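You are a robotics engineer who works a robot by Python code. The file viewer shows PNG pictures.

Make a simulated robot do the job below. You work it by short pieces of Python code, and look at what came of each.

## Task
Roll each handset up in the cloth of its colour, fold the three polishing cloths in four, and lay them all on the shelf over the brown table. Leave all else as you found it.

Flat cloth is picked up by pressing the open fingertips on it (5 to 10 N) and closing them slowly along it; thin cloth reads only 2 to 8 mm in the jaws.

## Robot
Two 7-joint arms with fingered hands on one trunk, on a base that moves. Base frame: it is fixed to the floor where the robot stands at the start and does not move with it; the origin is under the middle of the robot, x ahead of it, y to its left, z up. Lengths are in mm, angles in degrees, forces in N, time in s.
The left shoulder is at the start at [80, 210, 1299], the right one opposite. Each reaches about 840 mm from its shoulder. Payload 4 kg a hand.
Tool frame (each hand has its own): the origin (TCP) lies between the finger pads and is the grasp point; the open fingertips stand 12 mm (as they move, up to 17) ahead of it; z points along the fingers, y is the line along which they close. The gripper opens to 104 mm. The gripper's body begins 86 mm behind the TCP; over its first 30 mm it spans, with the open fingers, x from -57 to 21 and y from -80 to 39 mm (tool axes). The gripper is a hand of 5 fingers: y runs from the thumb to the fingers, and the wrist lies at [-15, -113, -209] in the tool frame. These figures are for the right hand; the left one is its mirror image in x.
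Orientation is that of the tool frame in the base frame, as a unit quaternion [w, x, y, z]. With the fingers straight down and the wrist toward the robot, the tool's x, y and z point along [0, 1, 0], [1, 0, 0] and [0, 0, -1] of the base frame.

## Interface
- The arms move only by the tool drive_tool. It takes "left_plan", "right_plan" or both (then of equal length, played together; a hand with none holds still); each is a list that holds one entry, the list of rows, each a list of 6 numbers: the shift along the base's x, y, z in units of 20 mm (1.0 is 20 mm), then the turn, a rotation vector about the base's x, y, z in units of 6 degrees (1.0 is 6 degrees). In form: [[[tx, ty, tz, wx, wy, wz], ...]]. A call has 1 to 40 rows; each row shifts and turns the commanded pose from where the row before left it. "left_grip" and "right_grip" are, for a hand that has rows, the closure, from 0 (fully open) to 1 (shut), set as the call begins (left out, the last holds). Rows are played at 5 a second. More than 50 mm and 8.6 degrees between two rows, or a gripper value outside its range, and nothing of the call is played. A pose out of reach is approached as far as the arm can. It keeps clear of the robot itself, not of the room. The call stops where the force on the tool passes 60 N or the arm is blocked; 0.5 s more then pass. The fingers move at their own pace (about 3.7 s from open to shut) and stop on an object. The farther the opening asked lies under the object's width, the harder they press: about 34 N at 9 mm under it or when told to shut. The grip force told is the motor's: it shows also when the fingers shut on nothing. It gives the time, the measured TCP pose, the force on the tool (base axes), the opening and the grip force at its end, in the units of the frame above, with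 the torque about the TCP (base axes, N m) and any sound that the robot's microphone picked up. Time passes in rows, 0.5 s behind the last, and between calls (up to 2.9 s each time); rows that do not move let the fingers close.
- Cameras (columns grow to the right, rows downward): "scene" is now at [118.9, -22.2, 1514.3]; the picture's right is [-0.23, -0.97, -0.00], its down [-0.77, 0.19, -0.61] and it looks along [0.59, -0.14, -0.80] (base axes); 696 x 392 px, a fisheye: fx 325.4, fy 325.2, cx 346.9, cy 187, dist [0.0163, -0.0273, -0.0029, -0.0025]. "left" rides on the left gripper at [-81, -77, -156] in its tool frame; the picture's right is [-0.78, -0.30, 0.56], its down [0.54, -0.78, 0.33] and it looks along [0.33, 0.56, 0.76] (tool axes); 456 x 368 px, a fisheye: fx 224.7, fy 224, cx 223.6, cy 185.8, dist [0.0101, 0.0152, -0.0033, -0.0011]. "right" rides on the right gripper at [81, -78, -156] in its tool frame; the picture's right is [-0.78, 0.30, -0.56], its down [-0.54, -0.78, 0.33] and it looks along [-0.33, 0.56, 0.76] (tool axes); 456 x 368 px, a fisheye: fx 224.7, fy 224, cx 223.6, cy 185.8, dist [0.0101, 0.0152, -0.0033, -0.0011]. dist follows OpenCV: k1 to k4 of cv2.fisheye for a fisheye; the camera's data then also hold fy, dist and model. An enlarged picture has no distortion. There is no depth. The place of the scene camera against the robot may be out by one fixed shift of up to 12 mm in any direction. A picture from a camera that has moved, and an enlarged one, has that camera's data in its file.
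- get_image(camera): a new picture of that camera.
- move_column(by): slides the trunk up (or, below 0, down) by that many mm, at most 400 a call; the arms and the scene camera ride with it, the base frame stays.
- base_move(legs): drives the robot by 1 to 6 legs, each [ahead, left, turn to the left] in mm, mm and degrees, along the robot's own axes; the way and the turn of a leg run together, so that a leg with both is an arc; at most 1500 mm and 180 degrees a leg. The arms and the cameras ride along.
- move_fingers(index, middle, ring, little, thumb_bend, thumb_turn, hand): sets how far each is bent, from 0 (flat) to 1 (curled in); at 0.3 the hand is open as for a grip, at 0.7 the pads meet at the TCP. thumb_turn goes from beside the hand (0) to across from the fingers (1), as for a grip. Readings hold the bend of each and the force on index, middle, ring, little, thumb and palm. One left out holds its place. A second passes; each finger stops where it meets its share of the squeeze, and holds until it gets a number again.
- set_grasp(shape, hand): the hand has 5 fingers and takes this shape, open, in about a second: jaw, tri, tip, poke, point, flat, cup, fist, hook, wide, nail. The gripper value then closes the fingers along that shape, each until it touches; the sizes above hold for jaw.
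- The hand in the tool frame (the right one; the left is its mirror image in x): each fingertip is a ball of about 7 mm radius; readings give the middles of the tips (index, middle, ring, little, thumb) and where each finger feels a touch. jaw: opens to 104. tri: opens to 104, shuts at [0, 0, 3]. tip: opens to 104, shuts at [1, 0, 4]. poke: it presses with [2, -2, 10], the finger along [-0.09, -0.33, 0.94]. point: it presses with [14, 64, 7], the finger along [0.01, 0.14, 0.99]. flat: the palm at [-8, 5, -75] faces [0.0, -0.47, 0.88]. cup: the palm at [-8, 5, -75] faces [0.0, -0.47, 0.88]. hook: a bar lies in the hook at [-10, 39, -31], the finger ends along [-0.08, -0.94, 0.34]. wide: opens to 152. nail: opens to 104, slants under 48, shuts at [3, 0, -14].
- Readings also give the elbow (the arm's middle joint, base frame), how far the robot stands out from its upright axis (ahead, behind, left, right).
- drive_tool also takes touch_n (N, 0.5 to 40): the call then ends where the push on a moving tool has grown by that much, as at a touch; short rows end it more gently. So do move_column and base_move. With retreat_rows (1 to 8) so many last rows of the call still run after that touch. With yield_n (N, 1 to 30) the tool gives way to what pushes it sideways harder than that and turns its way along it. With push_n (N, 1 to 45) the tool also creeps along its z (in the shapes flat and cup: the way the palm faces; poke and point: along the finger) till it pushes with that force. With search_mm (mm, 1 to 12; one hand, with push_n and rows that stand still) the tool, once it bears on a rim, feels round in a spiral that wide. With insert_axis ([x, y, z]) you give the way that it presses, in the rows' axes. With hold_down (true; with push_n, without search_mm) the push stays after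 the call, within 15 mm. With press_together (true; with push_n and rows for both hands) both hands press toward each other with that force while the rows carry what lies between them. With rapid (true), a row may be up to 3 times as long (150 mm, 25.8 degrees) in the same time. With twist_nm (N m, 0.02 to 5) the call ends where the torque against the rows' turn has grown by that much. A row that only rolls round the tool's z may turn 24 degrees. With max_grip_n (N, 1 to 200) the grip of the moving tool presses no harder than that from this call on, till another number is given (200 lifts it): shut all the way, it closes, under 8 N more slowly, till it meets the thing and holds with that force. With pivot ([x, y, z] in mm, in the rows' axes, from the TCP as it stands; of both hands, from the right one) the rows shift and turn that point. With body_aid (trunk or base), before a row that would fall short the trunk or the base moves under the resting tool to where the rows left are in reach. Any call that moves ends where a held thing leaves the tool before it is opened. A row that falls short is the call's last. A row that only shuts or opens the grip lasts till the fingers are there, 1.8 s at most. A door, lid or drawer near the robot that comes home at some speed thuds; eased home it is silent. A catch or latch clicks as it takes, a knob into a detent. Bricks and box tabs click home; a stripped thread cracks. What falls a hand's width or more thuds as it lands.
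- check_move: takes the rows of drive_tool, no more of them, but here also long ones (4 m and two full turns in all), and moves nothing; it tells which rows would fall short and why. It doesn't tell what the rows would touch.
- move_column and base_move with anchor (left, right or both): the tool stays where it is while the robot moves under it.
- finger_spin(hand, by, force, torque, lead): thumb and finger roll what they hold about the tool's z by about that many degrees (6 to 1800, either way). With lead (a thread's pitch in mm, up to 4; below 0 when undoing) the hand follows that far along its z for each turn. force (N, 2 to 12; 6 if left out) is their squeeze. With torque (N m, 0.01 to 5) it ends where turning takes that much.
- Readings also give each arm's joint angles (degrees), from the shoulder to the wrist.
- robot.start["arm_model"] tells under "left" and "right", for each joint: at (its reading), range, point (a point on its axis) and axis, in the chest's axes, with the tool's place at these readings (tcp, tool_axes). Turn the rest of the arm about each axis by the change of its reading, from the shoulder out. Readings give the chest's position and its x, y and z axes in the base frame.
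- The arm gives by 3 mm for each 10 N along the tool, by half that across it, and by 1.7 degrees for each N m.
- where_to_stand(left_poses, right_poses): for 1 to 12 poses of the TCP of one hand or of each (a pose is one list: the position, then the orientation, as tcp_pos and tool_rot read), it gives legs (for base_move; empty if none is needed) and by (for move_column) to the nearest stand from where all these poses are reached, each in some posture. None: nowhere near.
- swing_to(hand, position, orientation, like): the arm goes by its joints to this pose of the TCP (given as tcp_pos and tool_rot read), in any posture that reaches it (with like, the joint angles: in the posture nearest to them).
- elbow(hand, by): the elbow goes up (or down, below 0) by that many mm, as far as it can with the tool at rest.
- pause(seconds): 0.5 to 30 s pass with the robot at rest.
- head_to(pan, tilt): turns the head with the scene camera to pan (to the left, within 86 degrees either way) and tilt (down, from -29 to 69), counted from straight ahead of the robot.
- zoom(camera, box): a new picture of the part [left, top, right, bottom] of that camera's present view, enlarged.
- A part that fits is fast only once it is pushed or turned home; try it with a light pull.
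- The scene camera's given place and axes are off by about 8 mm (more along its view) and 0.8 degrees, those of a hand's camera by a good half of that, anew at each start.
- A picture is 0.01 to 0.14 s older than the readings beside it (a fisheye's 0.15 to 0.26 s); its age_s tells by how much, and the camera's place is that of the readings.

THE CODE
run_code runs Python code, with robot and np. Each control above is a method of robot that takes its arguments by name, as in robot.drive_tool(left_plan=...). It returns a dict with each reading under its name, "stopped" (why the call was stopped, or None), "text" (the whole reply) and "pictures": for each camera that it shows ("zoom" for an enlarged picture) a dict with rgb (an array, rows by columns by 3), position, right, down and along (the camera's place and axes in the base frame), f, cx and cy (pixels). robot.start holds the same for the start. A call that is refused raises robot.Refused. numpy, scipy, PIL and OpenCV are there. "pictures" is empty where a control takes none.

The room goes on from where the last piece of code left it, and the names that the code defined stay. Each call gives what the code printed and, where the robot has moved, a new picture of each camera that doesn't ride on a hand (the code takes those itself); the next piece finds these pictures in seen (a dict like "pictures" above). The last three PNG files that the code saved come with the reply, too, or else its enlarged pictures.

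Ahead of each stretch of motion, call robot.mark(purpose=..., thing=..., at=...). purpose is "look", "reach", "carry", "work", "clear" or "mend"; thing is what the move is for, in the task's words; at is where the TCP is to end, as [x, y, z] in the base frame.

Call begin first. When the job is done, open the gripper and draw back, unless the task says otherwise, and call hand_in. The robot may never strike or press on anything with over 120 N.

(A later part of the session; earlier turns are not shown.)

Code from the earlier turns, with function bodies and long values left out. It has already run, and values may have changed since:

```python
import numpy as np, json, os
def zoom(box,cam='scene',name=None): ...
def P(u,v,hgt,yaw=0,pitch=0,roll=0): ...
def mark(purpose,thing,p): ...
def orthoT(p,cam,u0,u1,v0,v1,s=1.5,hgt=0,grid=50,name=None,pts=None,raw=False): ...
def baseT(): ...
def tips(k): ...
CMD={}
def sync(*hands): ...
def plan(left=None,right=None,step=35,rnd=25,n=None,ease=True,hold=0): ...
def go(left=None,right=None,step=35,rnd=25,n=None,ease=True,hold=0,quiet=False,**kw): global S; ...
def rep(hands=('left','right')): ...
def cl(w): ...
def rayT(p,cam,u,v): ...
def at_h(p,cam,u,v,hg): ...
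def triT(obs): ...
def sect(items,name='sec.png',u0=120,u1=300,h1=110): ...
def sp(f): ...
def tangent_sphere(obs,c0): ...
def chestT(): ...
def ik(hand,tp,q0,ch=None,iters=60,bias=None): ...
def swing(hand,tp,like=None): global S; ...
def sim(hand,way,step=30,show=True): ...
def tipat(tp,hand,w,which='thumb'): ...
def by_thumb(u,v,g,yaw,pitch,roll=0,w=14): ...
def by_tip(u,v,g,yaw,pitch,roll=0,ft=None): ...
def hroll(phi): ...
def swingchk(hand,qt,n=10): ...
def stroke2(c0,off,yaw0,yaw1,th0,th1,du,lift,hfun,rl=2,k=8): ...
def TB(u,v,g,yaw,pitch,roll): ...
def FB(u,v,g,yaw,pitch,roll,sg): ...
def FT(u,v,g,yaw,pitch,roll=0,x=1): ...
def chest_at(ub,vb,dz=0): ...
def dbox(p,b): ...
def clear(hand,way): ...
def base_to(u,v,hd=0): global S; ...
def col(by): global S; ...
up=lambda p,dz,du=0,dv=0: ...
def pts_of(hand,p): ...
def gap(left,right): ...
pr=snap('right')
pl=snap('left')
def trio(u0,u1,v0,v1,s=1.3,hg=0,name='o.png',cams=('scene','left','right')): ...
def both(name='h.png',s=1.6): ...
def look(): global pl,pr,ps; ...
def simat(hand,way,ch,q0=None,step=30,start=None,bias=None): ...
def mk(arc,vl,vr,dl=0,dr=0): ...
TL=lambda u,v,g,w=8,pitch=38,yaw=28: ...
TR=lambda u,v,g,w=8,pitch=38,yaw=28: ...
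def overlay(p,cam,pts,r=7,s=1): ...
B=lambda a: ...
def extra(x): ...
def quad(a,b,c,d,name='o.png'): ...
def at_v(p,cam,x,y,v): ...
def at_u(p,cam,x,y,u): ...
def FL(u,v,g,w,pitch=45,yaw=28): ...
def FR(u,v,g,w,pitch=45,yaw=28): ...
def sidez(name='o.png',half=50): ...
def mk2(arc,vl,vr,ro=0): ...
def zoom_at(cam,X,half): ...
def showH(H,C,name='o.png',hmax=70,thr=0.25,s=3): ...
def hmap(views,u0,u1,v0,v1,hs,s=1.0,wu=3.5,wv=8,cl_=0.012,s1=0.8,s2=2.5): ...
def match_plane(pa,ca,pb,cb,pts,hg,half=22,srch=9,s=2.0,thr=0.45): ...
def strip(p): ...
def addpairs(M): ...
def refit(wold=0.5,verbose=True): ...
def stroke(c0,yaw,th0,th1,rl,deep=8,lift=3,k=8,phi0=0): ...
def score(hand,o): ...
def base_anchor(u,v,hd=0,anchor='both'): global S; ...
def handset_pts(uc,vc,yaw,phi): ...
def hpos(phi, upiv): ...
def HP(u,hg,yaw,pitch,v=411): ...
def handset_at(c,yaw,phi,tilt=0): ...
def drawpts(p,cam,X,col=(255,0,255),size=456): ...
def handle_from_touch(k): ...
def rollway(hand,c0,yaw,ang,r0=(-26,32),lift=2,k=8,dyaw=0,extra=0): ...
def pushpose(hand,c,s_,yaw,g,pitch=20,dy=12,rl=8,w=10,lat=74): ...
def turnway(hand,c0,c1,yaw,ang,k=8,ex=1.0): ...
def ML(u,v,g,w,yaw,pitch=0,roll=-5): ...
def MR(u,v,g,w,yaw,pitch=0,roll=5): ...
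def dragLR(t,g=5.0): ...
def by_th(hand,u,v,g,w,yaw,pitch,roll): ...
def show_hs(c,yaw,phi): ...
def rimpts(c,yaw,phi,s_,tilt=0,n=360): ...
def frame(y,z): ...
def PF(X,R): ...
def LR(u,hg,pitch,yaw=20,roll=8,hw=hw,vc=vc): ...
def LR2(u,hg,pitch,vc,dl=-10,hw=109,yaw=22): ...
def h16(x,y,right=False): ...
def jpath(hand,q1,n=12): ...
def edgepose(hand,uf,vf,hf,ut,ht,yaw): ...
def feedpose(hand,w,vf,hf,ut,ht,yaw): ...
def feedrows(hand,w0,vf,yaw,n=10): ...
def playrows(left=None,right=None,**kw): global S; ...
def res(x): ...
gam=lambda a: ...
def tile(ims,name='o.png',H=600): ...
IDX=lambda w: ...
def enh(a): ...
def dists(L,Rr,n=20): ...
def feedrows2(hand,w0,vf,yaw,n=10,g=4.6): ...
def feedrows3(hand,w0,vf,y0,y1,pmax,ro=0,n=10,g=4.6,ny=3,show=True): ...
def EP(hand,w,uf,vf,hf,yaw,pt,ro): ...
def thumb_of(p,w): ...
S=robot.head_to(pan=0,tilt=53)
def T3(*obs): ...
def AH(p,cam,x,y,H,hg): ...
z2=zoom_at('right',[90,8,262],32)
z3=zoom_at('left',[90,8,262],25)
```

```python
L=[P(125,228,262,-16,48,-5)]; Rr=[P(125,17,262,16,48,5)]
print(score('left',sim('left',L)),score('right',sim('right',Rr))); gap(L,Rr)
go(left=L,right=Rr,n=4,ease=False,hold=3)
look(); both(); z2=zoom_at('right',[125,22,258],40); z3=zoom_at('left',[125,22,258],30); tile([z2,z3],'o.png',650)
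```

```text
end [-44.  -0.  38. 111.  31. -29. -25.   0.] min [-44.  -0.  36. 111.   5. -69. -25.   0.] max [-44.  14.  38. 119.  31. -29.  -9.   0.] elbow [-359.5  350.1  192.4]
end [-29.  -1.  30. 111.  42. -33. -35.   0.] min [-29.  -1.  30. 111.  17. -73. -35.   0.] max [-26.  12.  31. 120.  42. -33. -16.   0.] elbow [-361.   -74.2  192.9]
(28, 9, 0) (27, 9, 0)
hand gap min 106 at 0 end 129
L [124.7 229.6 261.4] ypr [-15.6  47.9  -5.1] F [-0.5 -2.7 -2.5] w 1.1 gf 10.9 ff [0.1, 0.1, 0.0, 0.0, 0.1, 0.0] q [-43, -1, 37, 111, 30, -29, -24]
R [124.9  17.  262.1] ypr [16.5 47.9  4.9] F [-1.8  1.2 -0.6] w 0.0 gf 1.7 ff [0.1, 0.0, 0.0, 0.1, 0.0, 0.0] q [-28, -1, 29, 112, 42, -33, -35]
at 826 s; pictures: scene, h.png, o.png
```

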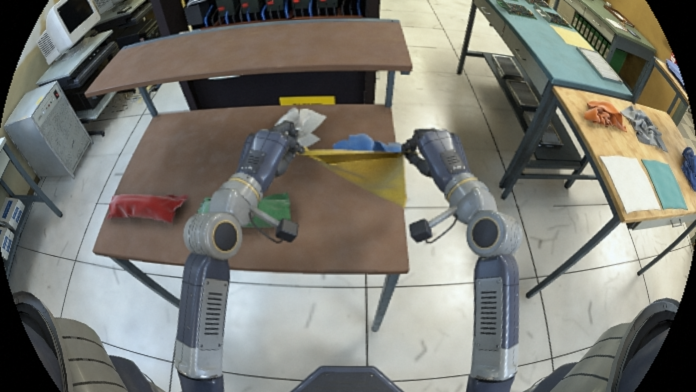

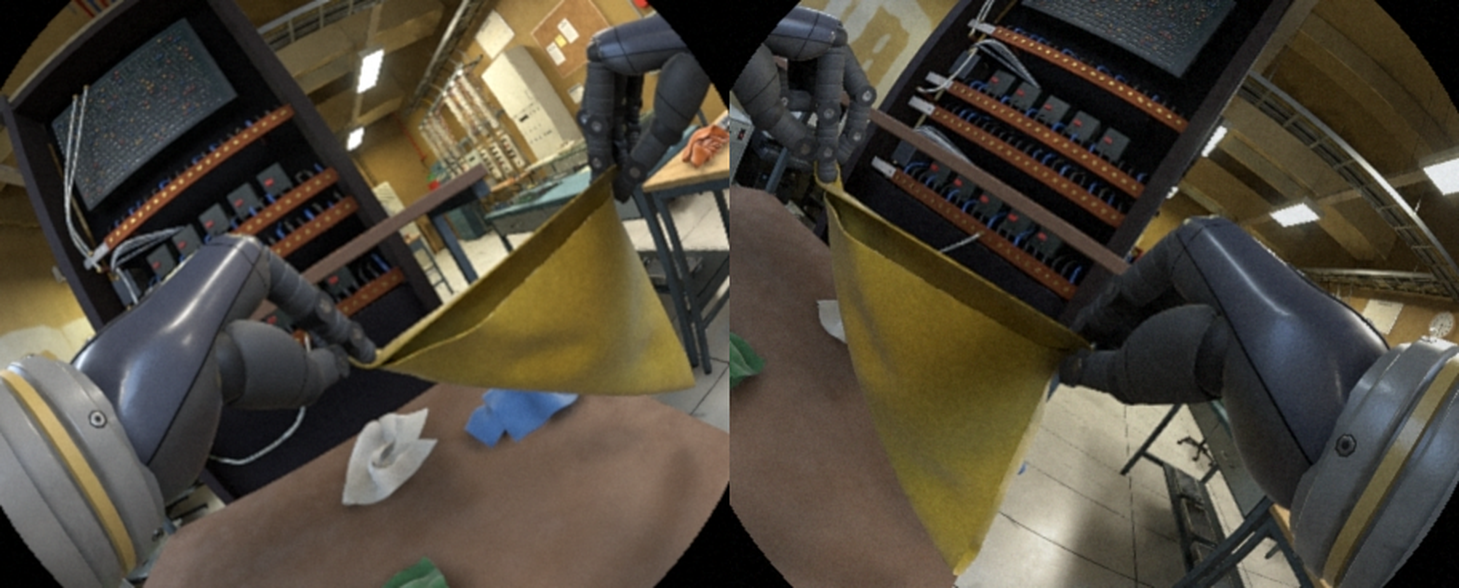

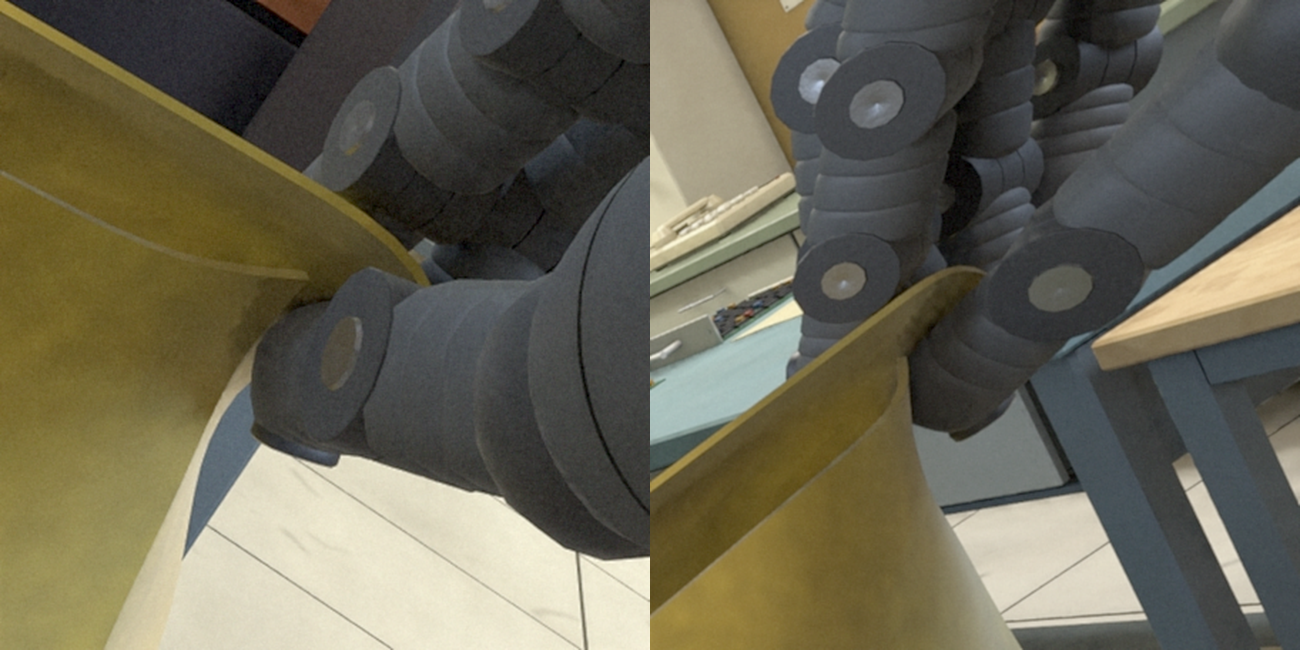

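```python
print([ (k,S[k]) for k in S if k.startswith('right_') and k not in ('right_tcp_pos','right_tool_rot')])
```

```text
[('right_wrist_force', [1.3, 1.7, -0.6]), ('right_mean force', [1.52, 1.45, -0.33]), ('right_ft_torque', [0.29, 0.01, 0.48]), ('right_grip_width', 0.0), ('right_finger_force', 1.7), ('right_shape', 'jaw'), ('right_bend', [0.67, 0.71, 0.72, 0.72, 0.7, 1.0]), ('right_finger forces', [0.1, 0.0, 0.0, 0.1, 0.0, 0.0]), ('right_fingertips', [[5.9, 6.6, 5.4], [-11.5, 3.3, 5.5], [-28.1, -0.4, 1.5], [-43.5, 1.3, -11.5], [1.4, -8.1, 4.5]]), ('right_joint angles', [-28.1, -1.0, 29.4, 111.5, 42.2, -33.0, -35.3]), ('right_elbow', [449.0, 473.0, 1014.0])]
at 826 s; pictures: none, as the robot has not moved
```

```python
go(right=[up(CMD['right'],0,dv=4)],n=2,max_grip_n=6,quiet=True)
S=robot.move_fingers(index=0.56,hand='right'); rep()
look(); both(); z2=zoom_at('right',[125,25,258],40); z3=zoom_at('left',[125,25,258],30); tile([z2,z3],'o.png',650); print(S['right_fingertips'])
```

```text
L [124.9 229.9 261.1] ypr [-15.6  47.9  -4.9] F [-0.2 -1.2 -2.6] w 1.1 gf 10.7 ff [0.0, 0.0, 0.0, 0.0, 0.0, 0.1] q [-43, -1, 37, 111, 30, -29, -24]
R [124.6  18.4 261. ] ypr [16.2 47.9  5. ] F [-0.7  0.7  1.9] w 6.5 gf 0.0 ff [0.0, 0.0, 0.0, 0.1, 0.1, 0.0] q [-28, -1, 29, 112, 41, -32, -35]
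[[5.1, 25.0, 7.4], [-11.8, -0.4, 4.5], [-28.1, -0.4, 1.5], [-43.5, 1.3, -11.5], [3.7, 3.6, 1.2]]
at 830 s; pictures: scene, h.png, o.png
```

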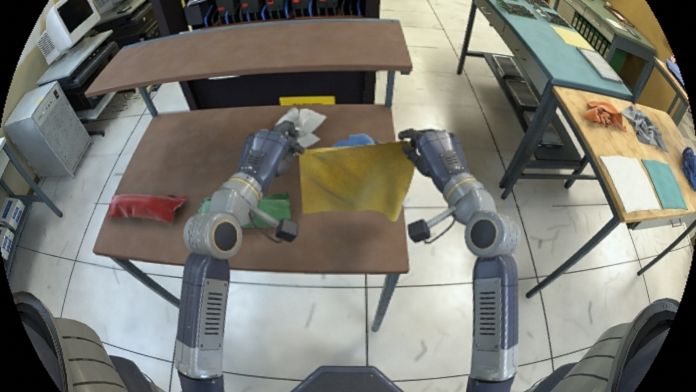

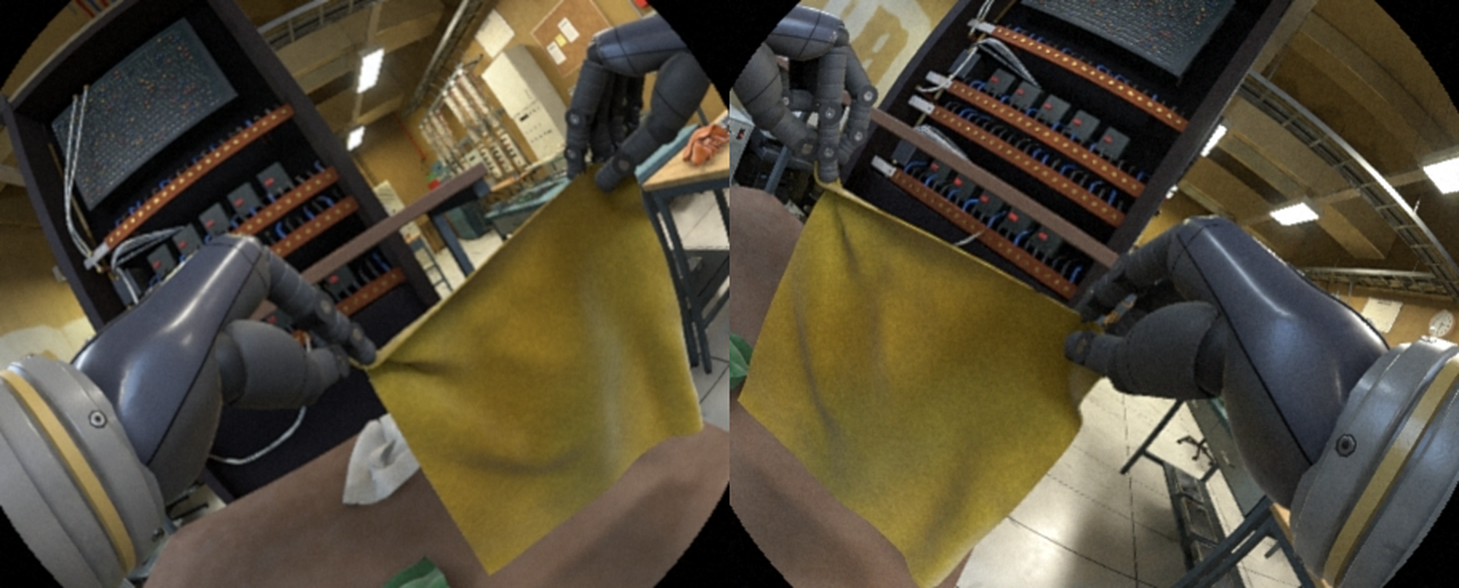

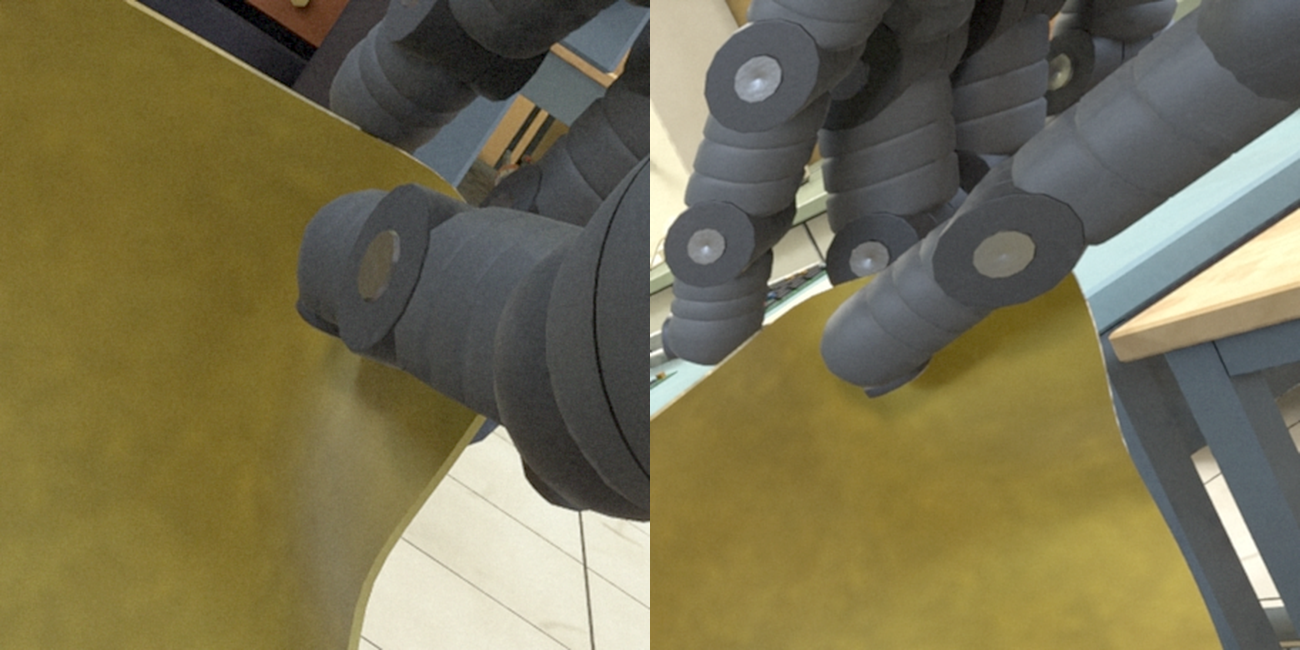

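```python
S=robot.move_fingers(index=0.8,hand='right'); rep(); print(S['right_fingertips'],S['right_bend'])
look(); z1=zoom([285,120,435,240],'scene'); z2=zoom([215,95,455,368],'left'); z3=zoom([0,105,260,368],'right'); tile([z1,z2],'o.png',700); tile([z3],'h.png',700)
```

```text
L [125.  229.9 261. ] ypr [-15.6  47.9  -4.9] F [-0.2 -1.1 -2.7] w 1.1 gf 11.2 ff [0.0, 0.1, 0.0, 0.0, 0.1, 0.1] q [-43, -1, 37, 111, 30, -29, -24]
R [124.8  18.8 261.2] ypr [16.2 47.9  5.2] F [-0.7  0.6  1.7] w 2.3 gf 0.1 ff [0.1, 0.0, 0.0, 0.0, 0.0, 0.0] q [-28, -1, 29, 112, 41, -32, -34]
[[7.2, 21.0, 5.0], [-11.2, -1.2, 3.5], [-28.1, -0.4, 1.5], [-43.5, 1.3, -11.5], [4.3, 6.1, 0.8]] [0.57, 0.72, 0.72, 0.72, 0.7, 1.0]
at 833 s; pictures: scene, o.png, h.png
```

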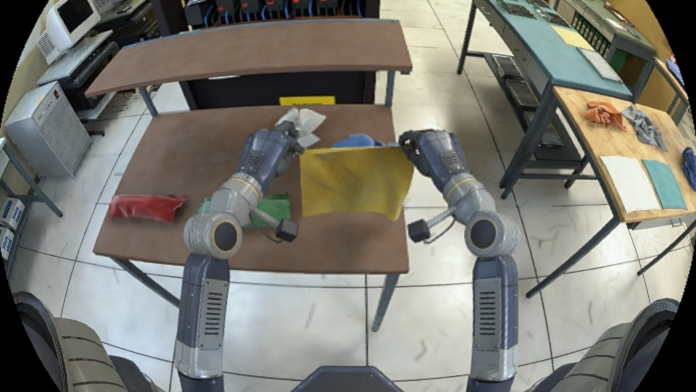

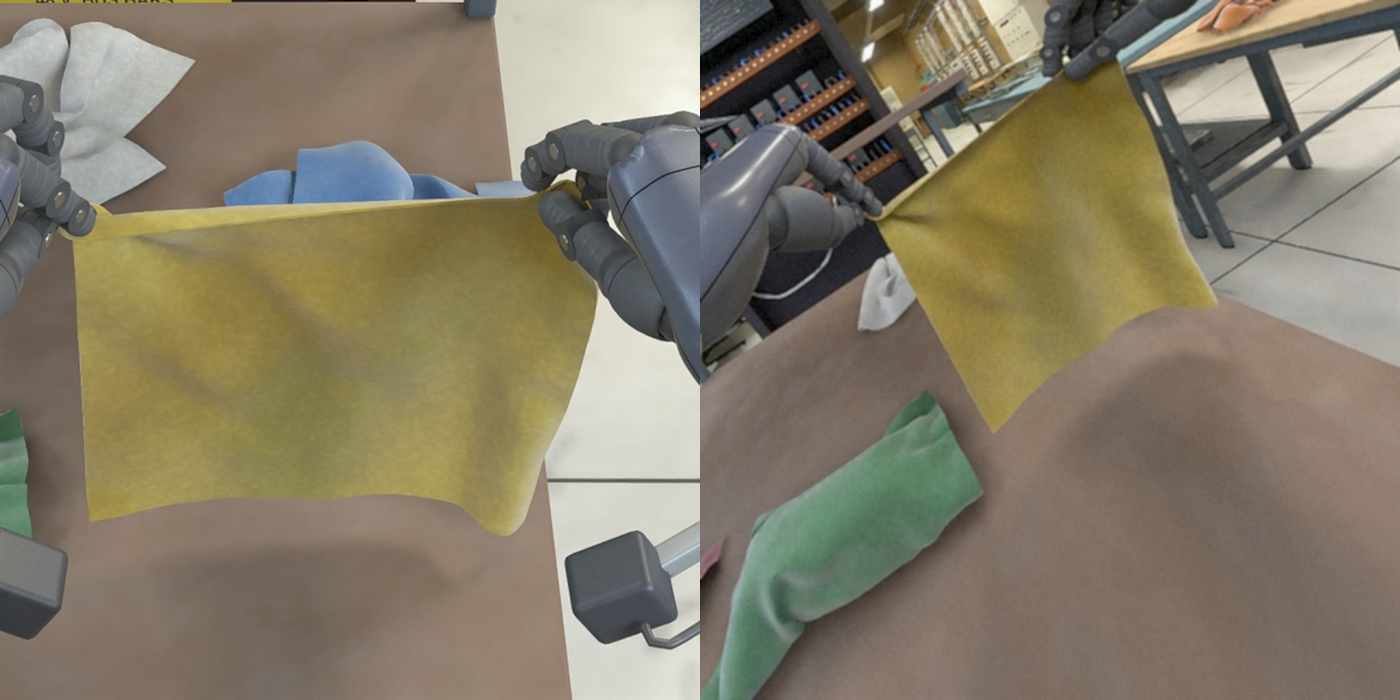

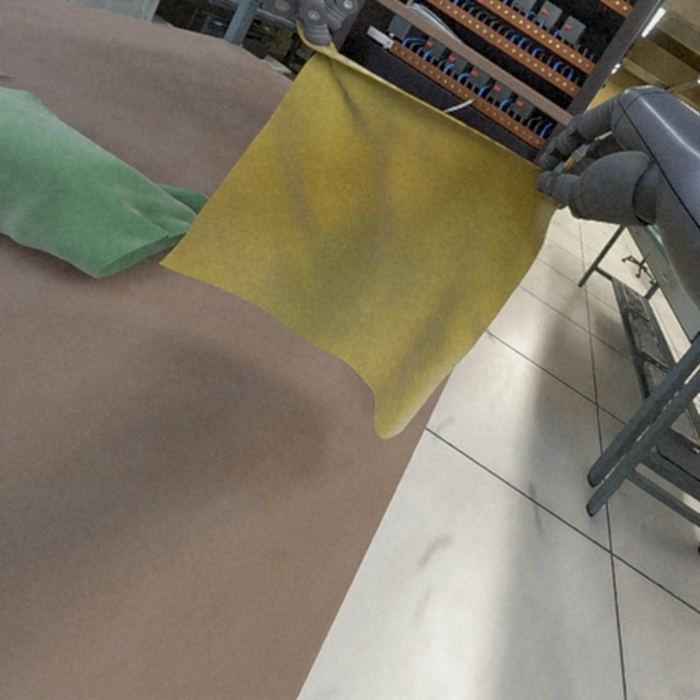

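```python
print('LL',T3((z1,'scene',91,521,700),(z2,'left',293,432,700),(z3,'right',161,263,700)))
print('LR',T3((z1,'scene',510,535,700),(z2,'left',516,305,700),(z3,'right',385,438,700)))
print('mid',T3((z1,'scene',445,500,700),(z2,'left',450,308,700),(z3,'right',360,378,700)))
print('UR',T3((z1,'scene',572,181,700),(z2,'left',416,60,700)))
print('R side',T3((z1,'scene',598,290,700),(z2,'left',440,125,700),(z3,'right',545,240,700)))
print('table edge',[AH(z1,'scene',x,y,700,0) for x,y in ((570,690),(545,462),(508,180))],[AH(z3,'right',x,y,700,0) for x,y in ((300,695),(425,428))])
```

```text
LL (array([118.6, 242.7,  41.9]), array([0.1, 0.6, 0.5]))
LR (array([120.1,  20.3,  22.7]), array([2.3, 0.3, 2.1]))
mid (array([132.9,  60.7,  37.9]), array([4.8, 1.6, 3.9]))
UR (array([128.3,  14.5, 264.8]), array([15.6, 15.6]))
R side (array([132.8,   2. , 210. ]), array([ 1.9, 14.9, 13.2]))
table edge [array([44. , -6.2,  0. ]), array([184.5,  -6.1,   0. ]), array([408.1,  -1.9,   0. ])] [array([39.4, -9.5,  0. ]), array([151.8,  -8.8,   0. ])]
at 833 s; pictures: none, as the robot has not moved
```

```python
sync()
uf=150; vl,vr=207,-3
prof_=[(0,250,34),(0,231,30),(-30,216,26),(-70,184,20),(-105,149,14),(-124,122,8)]
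L=[P(uf+x,vl,h_-12,-15,p,-4) for x,h_,p in prof_]; Rr=[P(uf+x,vr,h_+5,15,p,4) for x,h_,p in prof_]
ret=[(-95,108,0),(-58,82,-10),(-32,50,-20),(-22,25,-25)]
L2=[P(uf+x,vl,h_,-15,p,-4) for x,h_,p in ret]; R2=[P(uf+x,vr,h_,15,p,4) for x,h_,p in ret]
gap(L+L2,Rr+R2); print(score('left',sim('left',L+L2,step=20)),score('right',sim('right',Rr+R2,step=20)))
```

```text
hand gap min 28 at 30 end 28
end [-29.  42.  35.  50. -17. -76. -11.   0.] min [-52.  -2.  33.  50. -17. -79. -25.   0.] max [-29.  42.  37. 111.  30. -29.   5.   0.] elbow [-179.5  246.3  258.7]
end [-18.  38.  27.  54.  -9. -79. -17.   0.] min [-30.  -4.  27.  54.  -9. -82. -35.   0.] max [-18.  38.  31. 115.  42. -33. -12.   0.] elbow [-178.1  -10.3  245.5]
(36, 8, 0) (32, 8, 0)
at 833 s; pictures: none, as the robot has not moved
```

```python
mark('work','yellow polishing cloth',Rr[-1])
go(left=L,right=Rr,step=18,rnd=15)
look(); both(); z1=zoom([285,170,435,290],'scene'); tile([z1],'o.png',750)
```

```text
L [ 25.6 206.3 110.1] ypr [-15.    8.   -4.1] F [ 0.2 -3.2 -0.4] w 1.1 gf 12.0 ff [0.1, 0.0, 0.1, 0.0, 0.1, 0.1] q [-53, -4, 34, 110, 2, -62, 6]
R [ 25.1  -3.2 127. ] ypr [15.   7.9  3.9] F [0.4 1.4 3. ] w 0.0 gf 0.1 ff [0.0, 0.0, 0.1, 0.0, 0.0, 0.1] q [-29, -5, 26, 115, 14, -67, -10]
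at 837 s; pictures: scene, h.png, o.png
```

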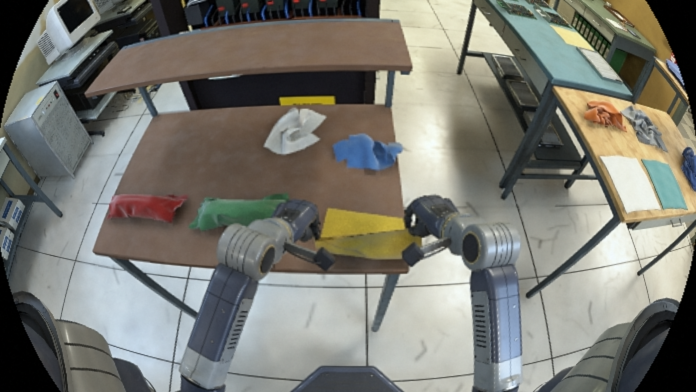

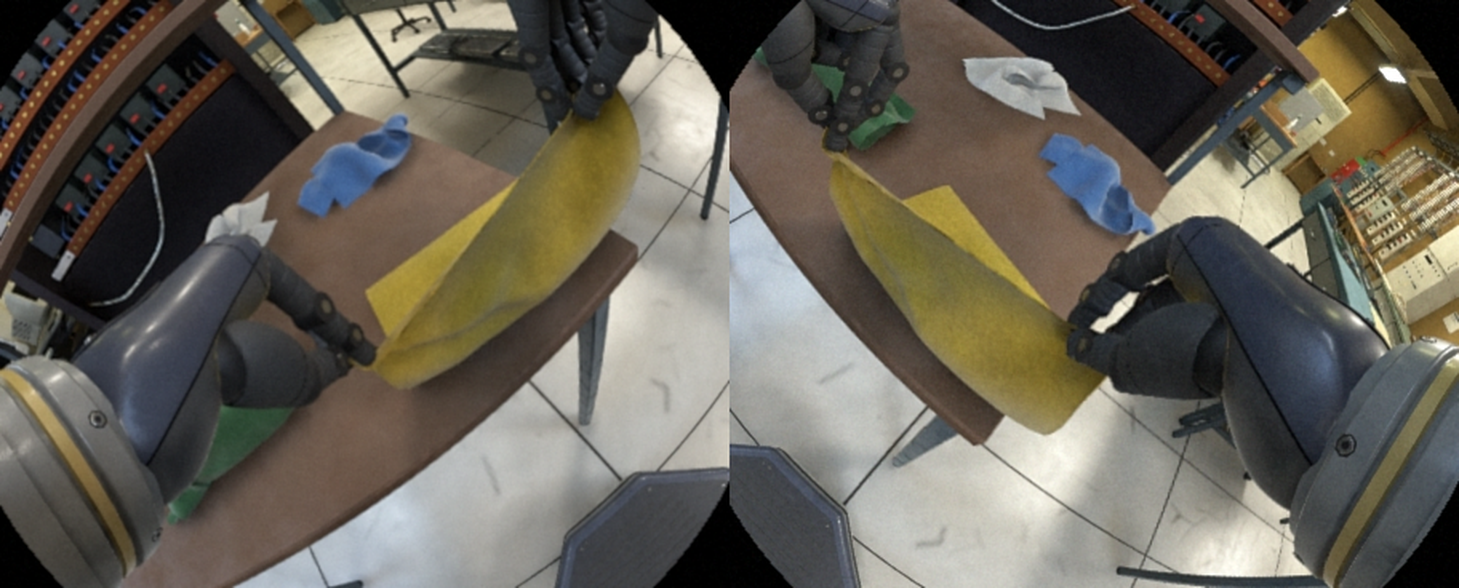

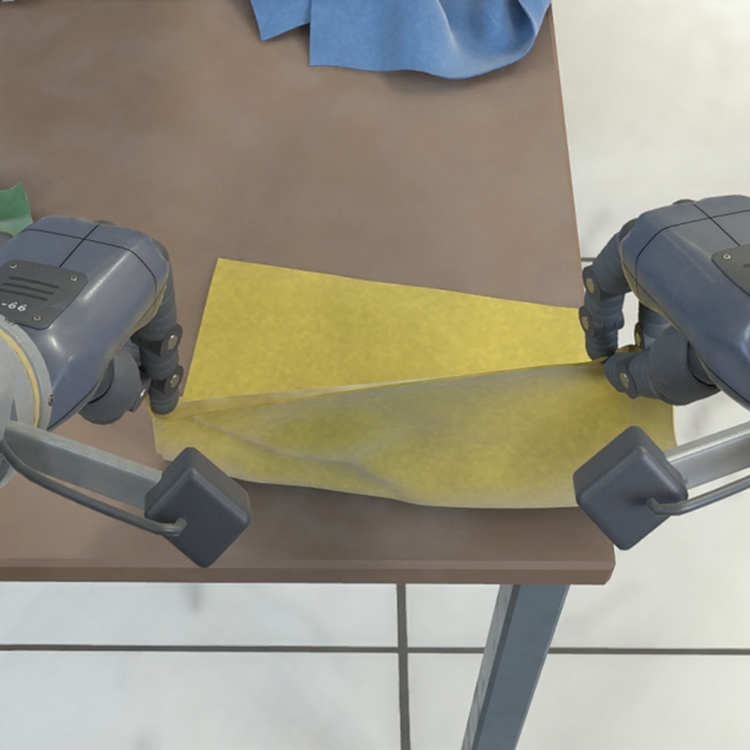

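```python
c=AH(z1,'scene',218,259,750,2); e1=AH(z1,'scene',580,308,750,2); e2=AH(z1,'scene',184,398,750,2)
print(c,e1,e2,'L cam',at_h(pl,'left',*h16(366,291),2),'R cam',at_h(pr,'right',*h16(948,185,True),2),at_h(pr,'right',*h16(1035,292,True),2))
print(np.degrees(np.arctan2(c[0]-e1[0],c[1]-e1[1])))
z3=zoom([130,150,260,290],'right'); z2=zoom([290,40,420,170],'left'); tile([z2,z3],'o.png',700)
```

```text
[169.8 189.2   2. ] [140.1  -2.7   2. ] [ 86.  202.4   2. ] L cam [168.3 186.3   2. ] R cam [167.3 188.2   2. ] [142.   40.4   2. ]
8.791188248984824
at 837 s; pictures: o.png
```

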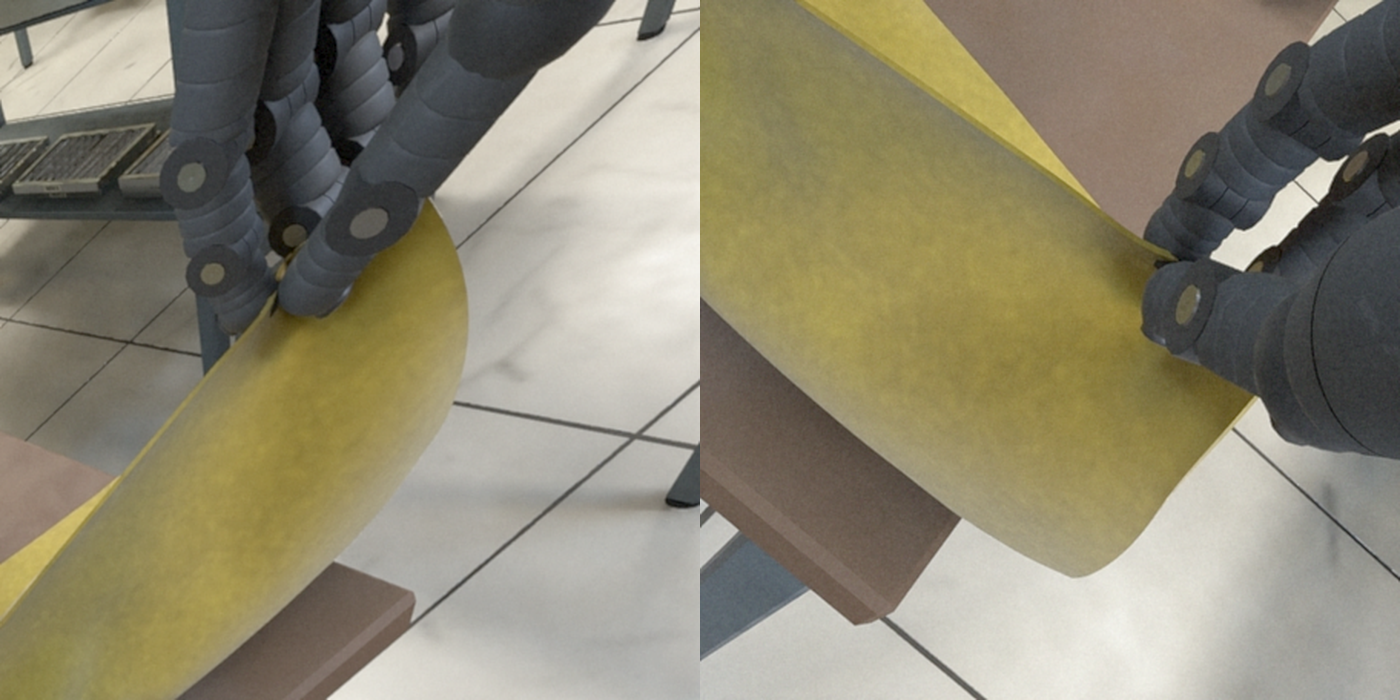

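```python
def foldpts(c,ang,prof,offL,span,yaw=15,ro=4):
    a=np.radians(ang); f=np.array([np.cos(a),np.sin(a)]); er=np.array([np.sin(a),-np.cos(a)])
    L=[];Rr=[]
    for x,h_,p in prof:
        l=np.array(c[:2])+offL*er+x*f; r=l+span*er
        L.append(P(l[0],l[1],h_,ang-yaw,p,-ro)); Rr.append(P(r[0],r[1],h_,ang+yaw,p,ro))
    return L,Rr
sync()
L,Rr=foldpts([168,188],-8.8,[(-98,112,0),(-60,84,-10),(-36,52,-20)],9,208,yaw=17)
gap(L,Rr); dists(L,Rr); print(score('left',sim('left',L,step=20)),score('right',sim('right',Rr,step=20)))
mark('work','yellow polishing cloth',Rr[-1])
go(left=L,right=Rr,step=16,rnd=15)
look(); both(); z1=zoom([300,170,450,290],'scene'); tile([z1],'o.png',750)
```

```text
hand gap min 37 at 30 end 37
dist [210, 209, 209, 209, 208, 208, 208, 208, 208, 208, 208, 208, 208, 208, 208, 208, 208, 208, 208, 208, 208]
end [-32.  41.  34.  56. -13. -78. -21.   0.] min [-53.  -3.  34.  56. -13. -79. -22.   0.] max [-32.  41.  38. 109.   5. -62.   6.   0.] elbow [-187.1  239.5  256.6]
end [-20.  28.  28.  74.  -5. -83. -12.   0.] min [-29.  -4.  27.  74.  -5. -83. -12.   0.] max [-20.  28.  28. 114.  15. -67.  -6.   0.] elbow [-222.9  -19.7  219.7]
(36, 8, 0) (32, 6, 0)
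L [131.5 185.4  52. ] ypr [-25.9 -19.9  -4. ] F [-0.5 -2.8 -1.5] w 1.1 gf 10.4 ff [0.0, 0.1, 0.2, 0.0, 0.0, 0.0] q [-32, 41, 35, 58, -12, -78, -21]
R [100.1 -20.2  52.6] ypr [  8.1 -19.8   4. ] F [0.3 1.9 2.1] w 0.0 gf 0.1 ff [0.0, 0.0, 0.0, 0.0, 0.0, 0.0] q [-22, 28, 29, 75, -6, -83, -12]
at 840 s; pictures: scene, h.png, o.png
```

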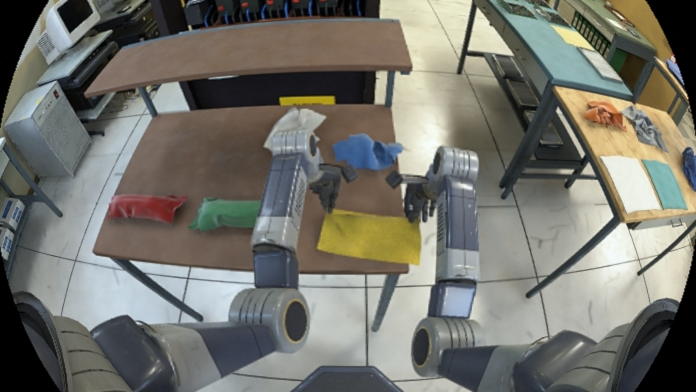

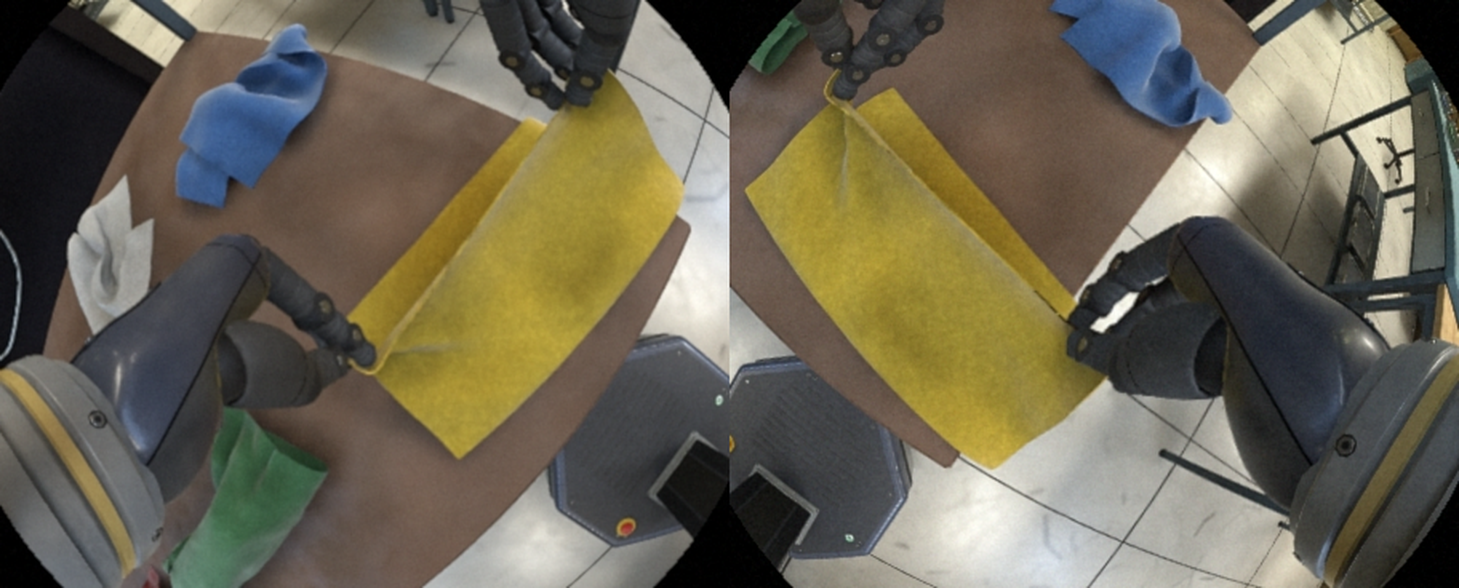

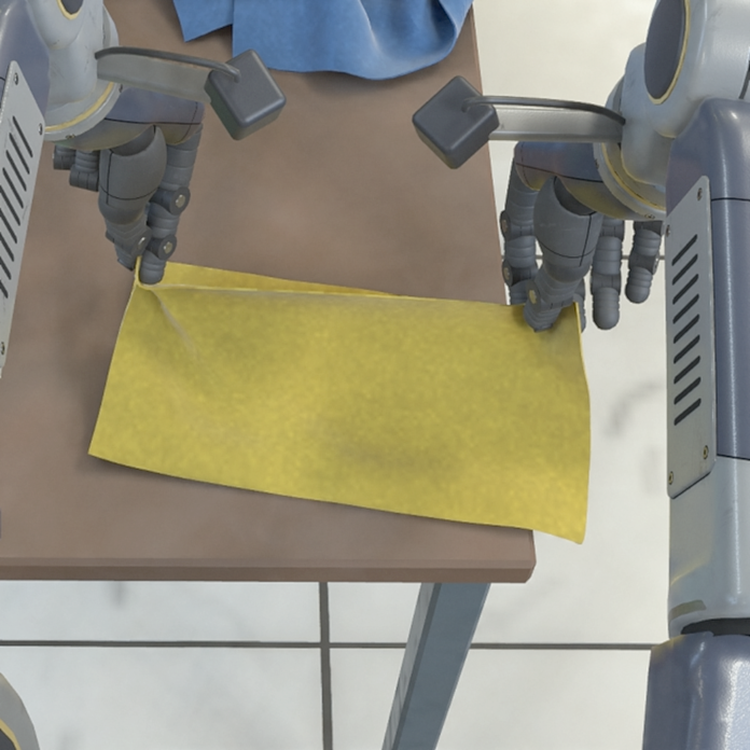

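```python
print('BL',at_h(pr,'right',*h16(893,87,True),2),'edge',at_h(pr,'right',*h16(1072,296,True),2),'Lcam far right',at_h(pl,'left',*h16(528,118),2),at_h(pl,'left',*h16(546,124),2))
print('fold L',triT([(pl,'left',*h16(459,459)),(pr,'right',*h16(745,191,True)),(z1,'scene',89*696/750,453*696/750)]))
print('fold R',triT([(pl,'left',*h16(684,190)),(pr,'right',*h16(993,468,True)),(z1,'scene',583*696/750,543*696/750)]))
print('TR',triT([(pl,'left',*h16(612,72)),(z1,'scene',577*696/750,303*696/750)]))
print(tips('left'),tips('right'))
z2=zoom([300,30,400,130],'left'); z3=zoom([40,20,140,120],'right'); tile([z2,z3],'o.png',700)
```

```text
BL [168.8 188.6   2. ] edge [136.   -6.4   2. ] Lcam far right [134.8 -11.7   2. ] [121.5 -13.8   2. ]
fold L (array([ 49.1, 207.3,  11.7]), array([0.8, 1.3, 1.6]))
fold R (array([ 12.1, -31.8,  -4.7]), array([0.7, 1. , 0.4]))
TR (array([ 94.4, -22.9,  75.7]), array([4.1, 4.1]))
[[127.8 178.   48.5]
 [149.2 187.   42.9]
 [160.3 204.2 112. ]
 [165.4 215.6 117.6]
 [137.9 185.9  50.4]] [[115.4 -10.6  41.8]
 [100.1 -32.5  48.7]
 [102.5 -48.1  49.5]
 [110.4 -63.4  60.1]
 [105.  -15.1  50.1]]
at 840 s; pictures: o.png
```

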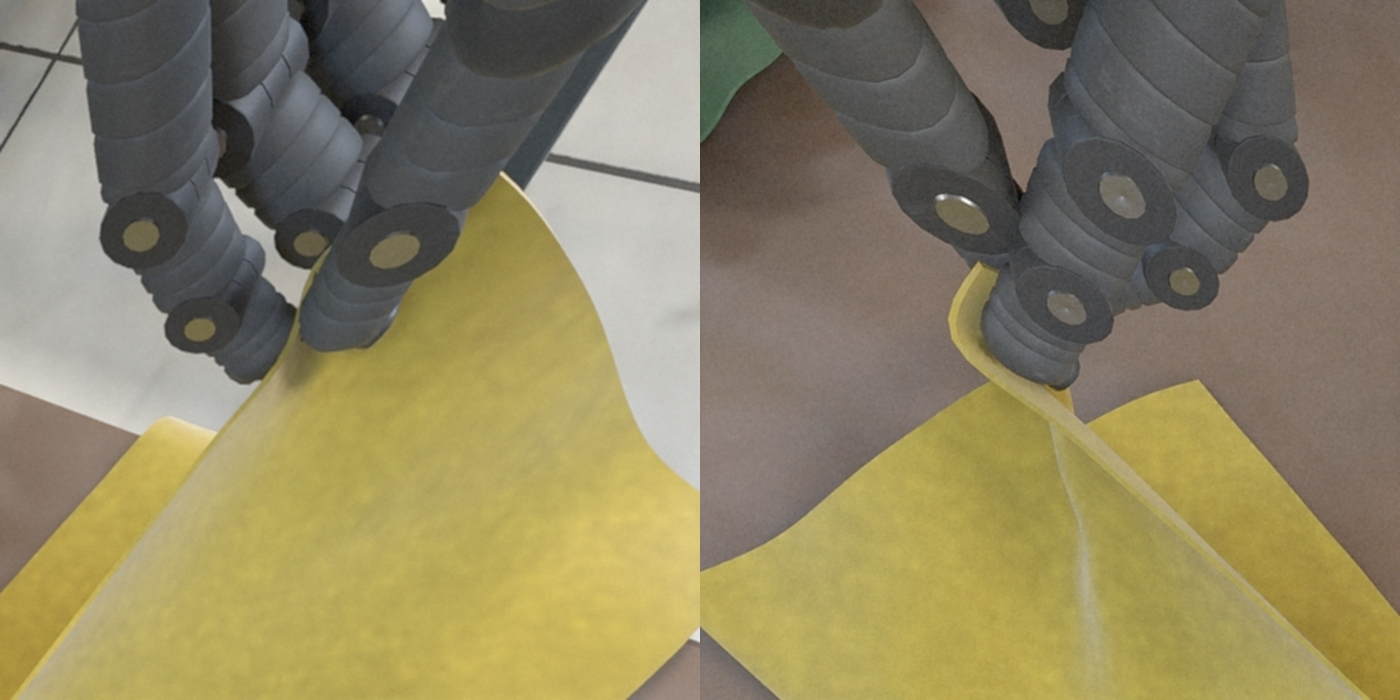

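```python
L,Rr=foldpts([168.5,188.5],-8.8,[(-24,32,-23),(-19,20,-25)],8,206,yaw=17)
go(left=L,right=Rr,step=9,rnd=8,quiet=True)
L,Rr=foldpts([168.5,188.5],-8.8,[(-10,22,-24)],7,208,yaw=17)
mark('clear','yellow polishing cloth',up(Rr[-1],60))
go(left=L,right=Rr,n=4,hold=2,left_grip=1-22/104,right_grip=1-22/104,quiet=True)
L,Rr=foldpts([168.5,188.5],-8.8,[(4,36,-20),(8,85,-8)],2,222,yaw=19)
go(left=L,right=Rr,step=20)
look(); both(); z1=zoom([300,170,450,290],'scene'); tile([z1],'o.png',750)
```

```text
L [176.1 186.5  85.3] ypr [-28.2  -7.9  -4.2] F [ 0.5  0.9 -2. ] w 22.8 gf 0.1 ff [0.1, 0.1, 0.0, 0.0, 0.0, 0.0] q [-31, 42, 37, 61, -6, -72, -29]
R [142.7 -33.9  84.6] ypr [10.3 -8.1  4.2] F [-0.8 -1.4 -1.2] w 22.8 gf 0.0 ff [0.0, 0.1, 0.0, 0.0, 0.0, 0.0] q [-19, 29, 29, 78, -1, -77, -19]
at 845 s; pictures: scene, h.png, o.png
```

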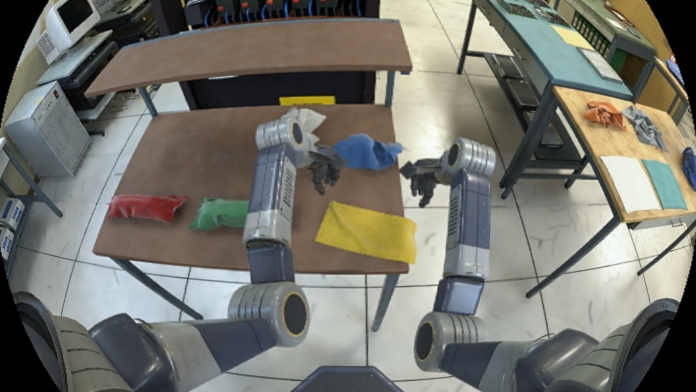

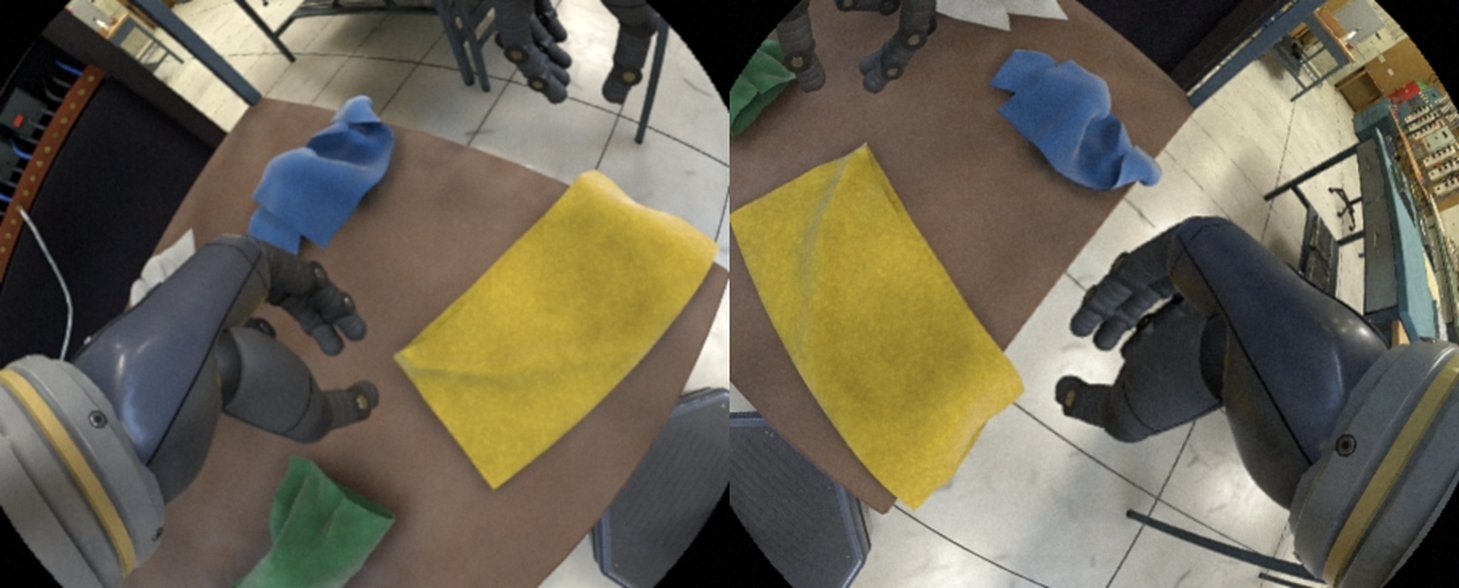

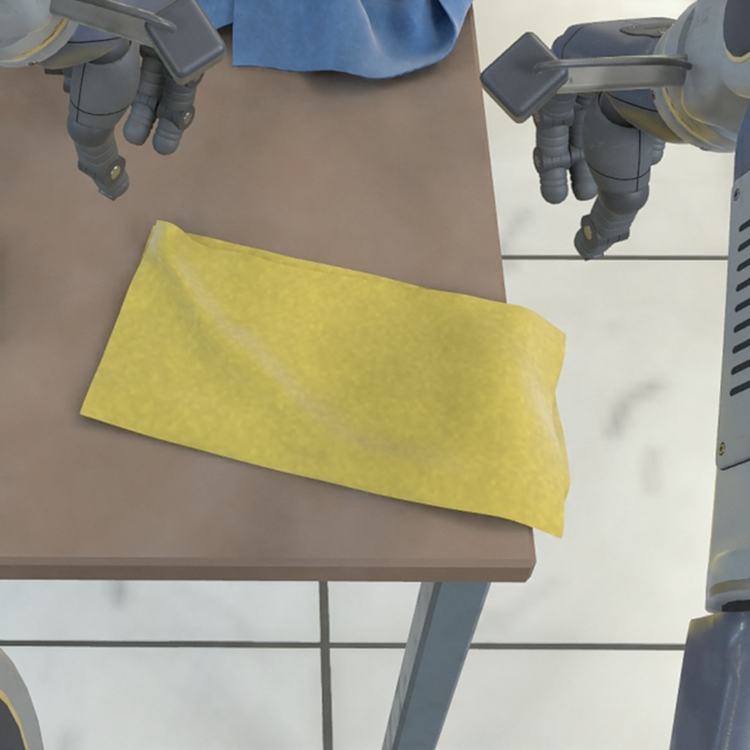

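```python
z3=zoom([80,195,205,330],'right'); z2=zoom([345,85,455,195],'left'); z4=zoom([385,205,435,275],'scene'); tile([z3,z2,z4],'o.png',620)
print('TL',T3((z1,'scene',158,222,750),(pl,'left',394,356,588),(pr,'right',866-729.6,144,588)))
print('foldL',T3((z1,'scene',80,412,750),(pl,'left',494,489,588)))
print('foldR',T3((z1,'scene',562,538,750),(pl,'left',718,245,588),(pr,'right',916-729.6,510,588)))
print('TR',T3((z1,'scene',565,335,750),(pl,'left',597,170,588),(pr,'right',1024-729.6,392,588)))
```

```text
TL (array([187.6, 179.9,   9.3]), array([1.2, 0.3, 1.2]))
foldL (array([ 72.6, 213.6,  10.8]), array([1.1, 1.1]))
foldR (array([ 13.1, -22.1,   0.1]), array([1.5, 0.4, 1.4]))
TR (array([127.3, -37.5,  -5.9]), array([1.5, 0.7, 2.1]))
at 845 s; pictures: o.png
```

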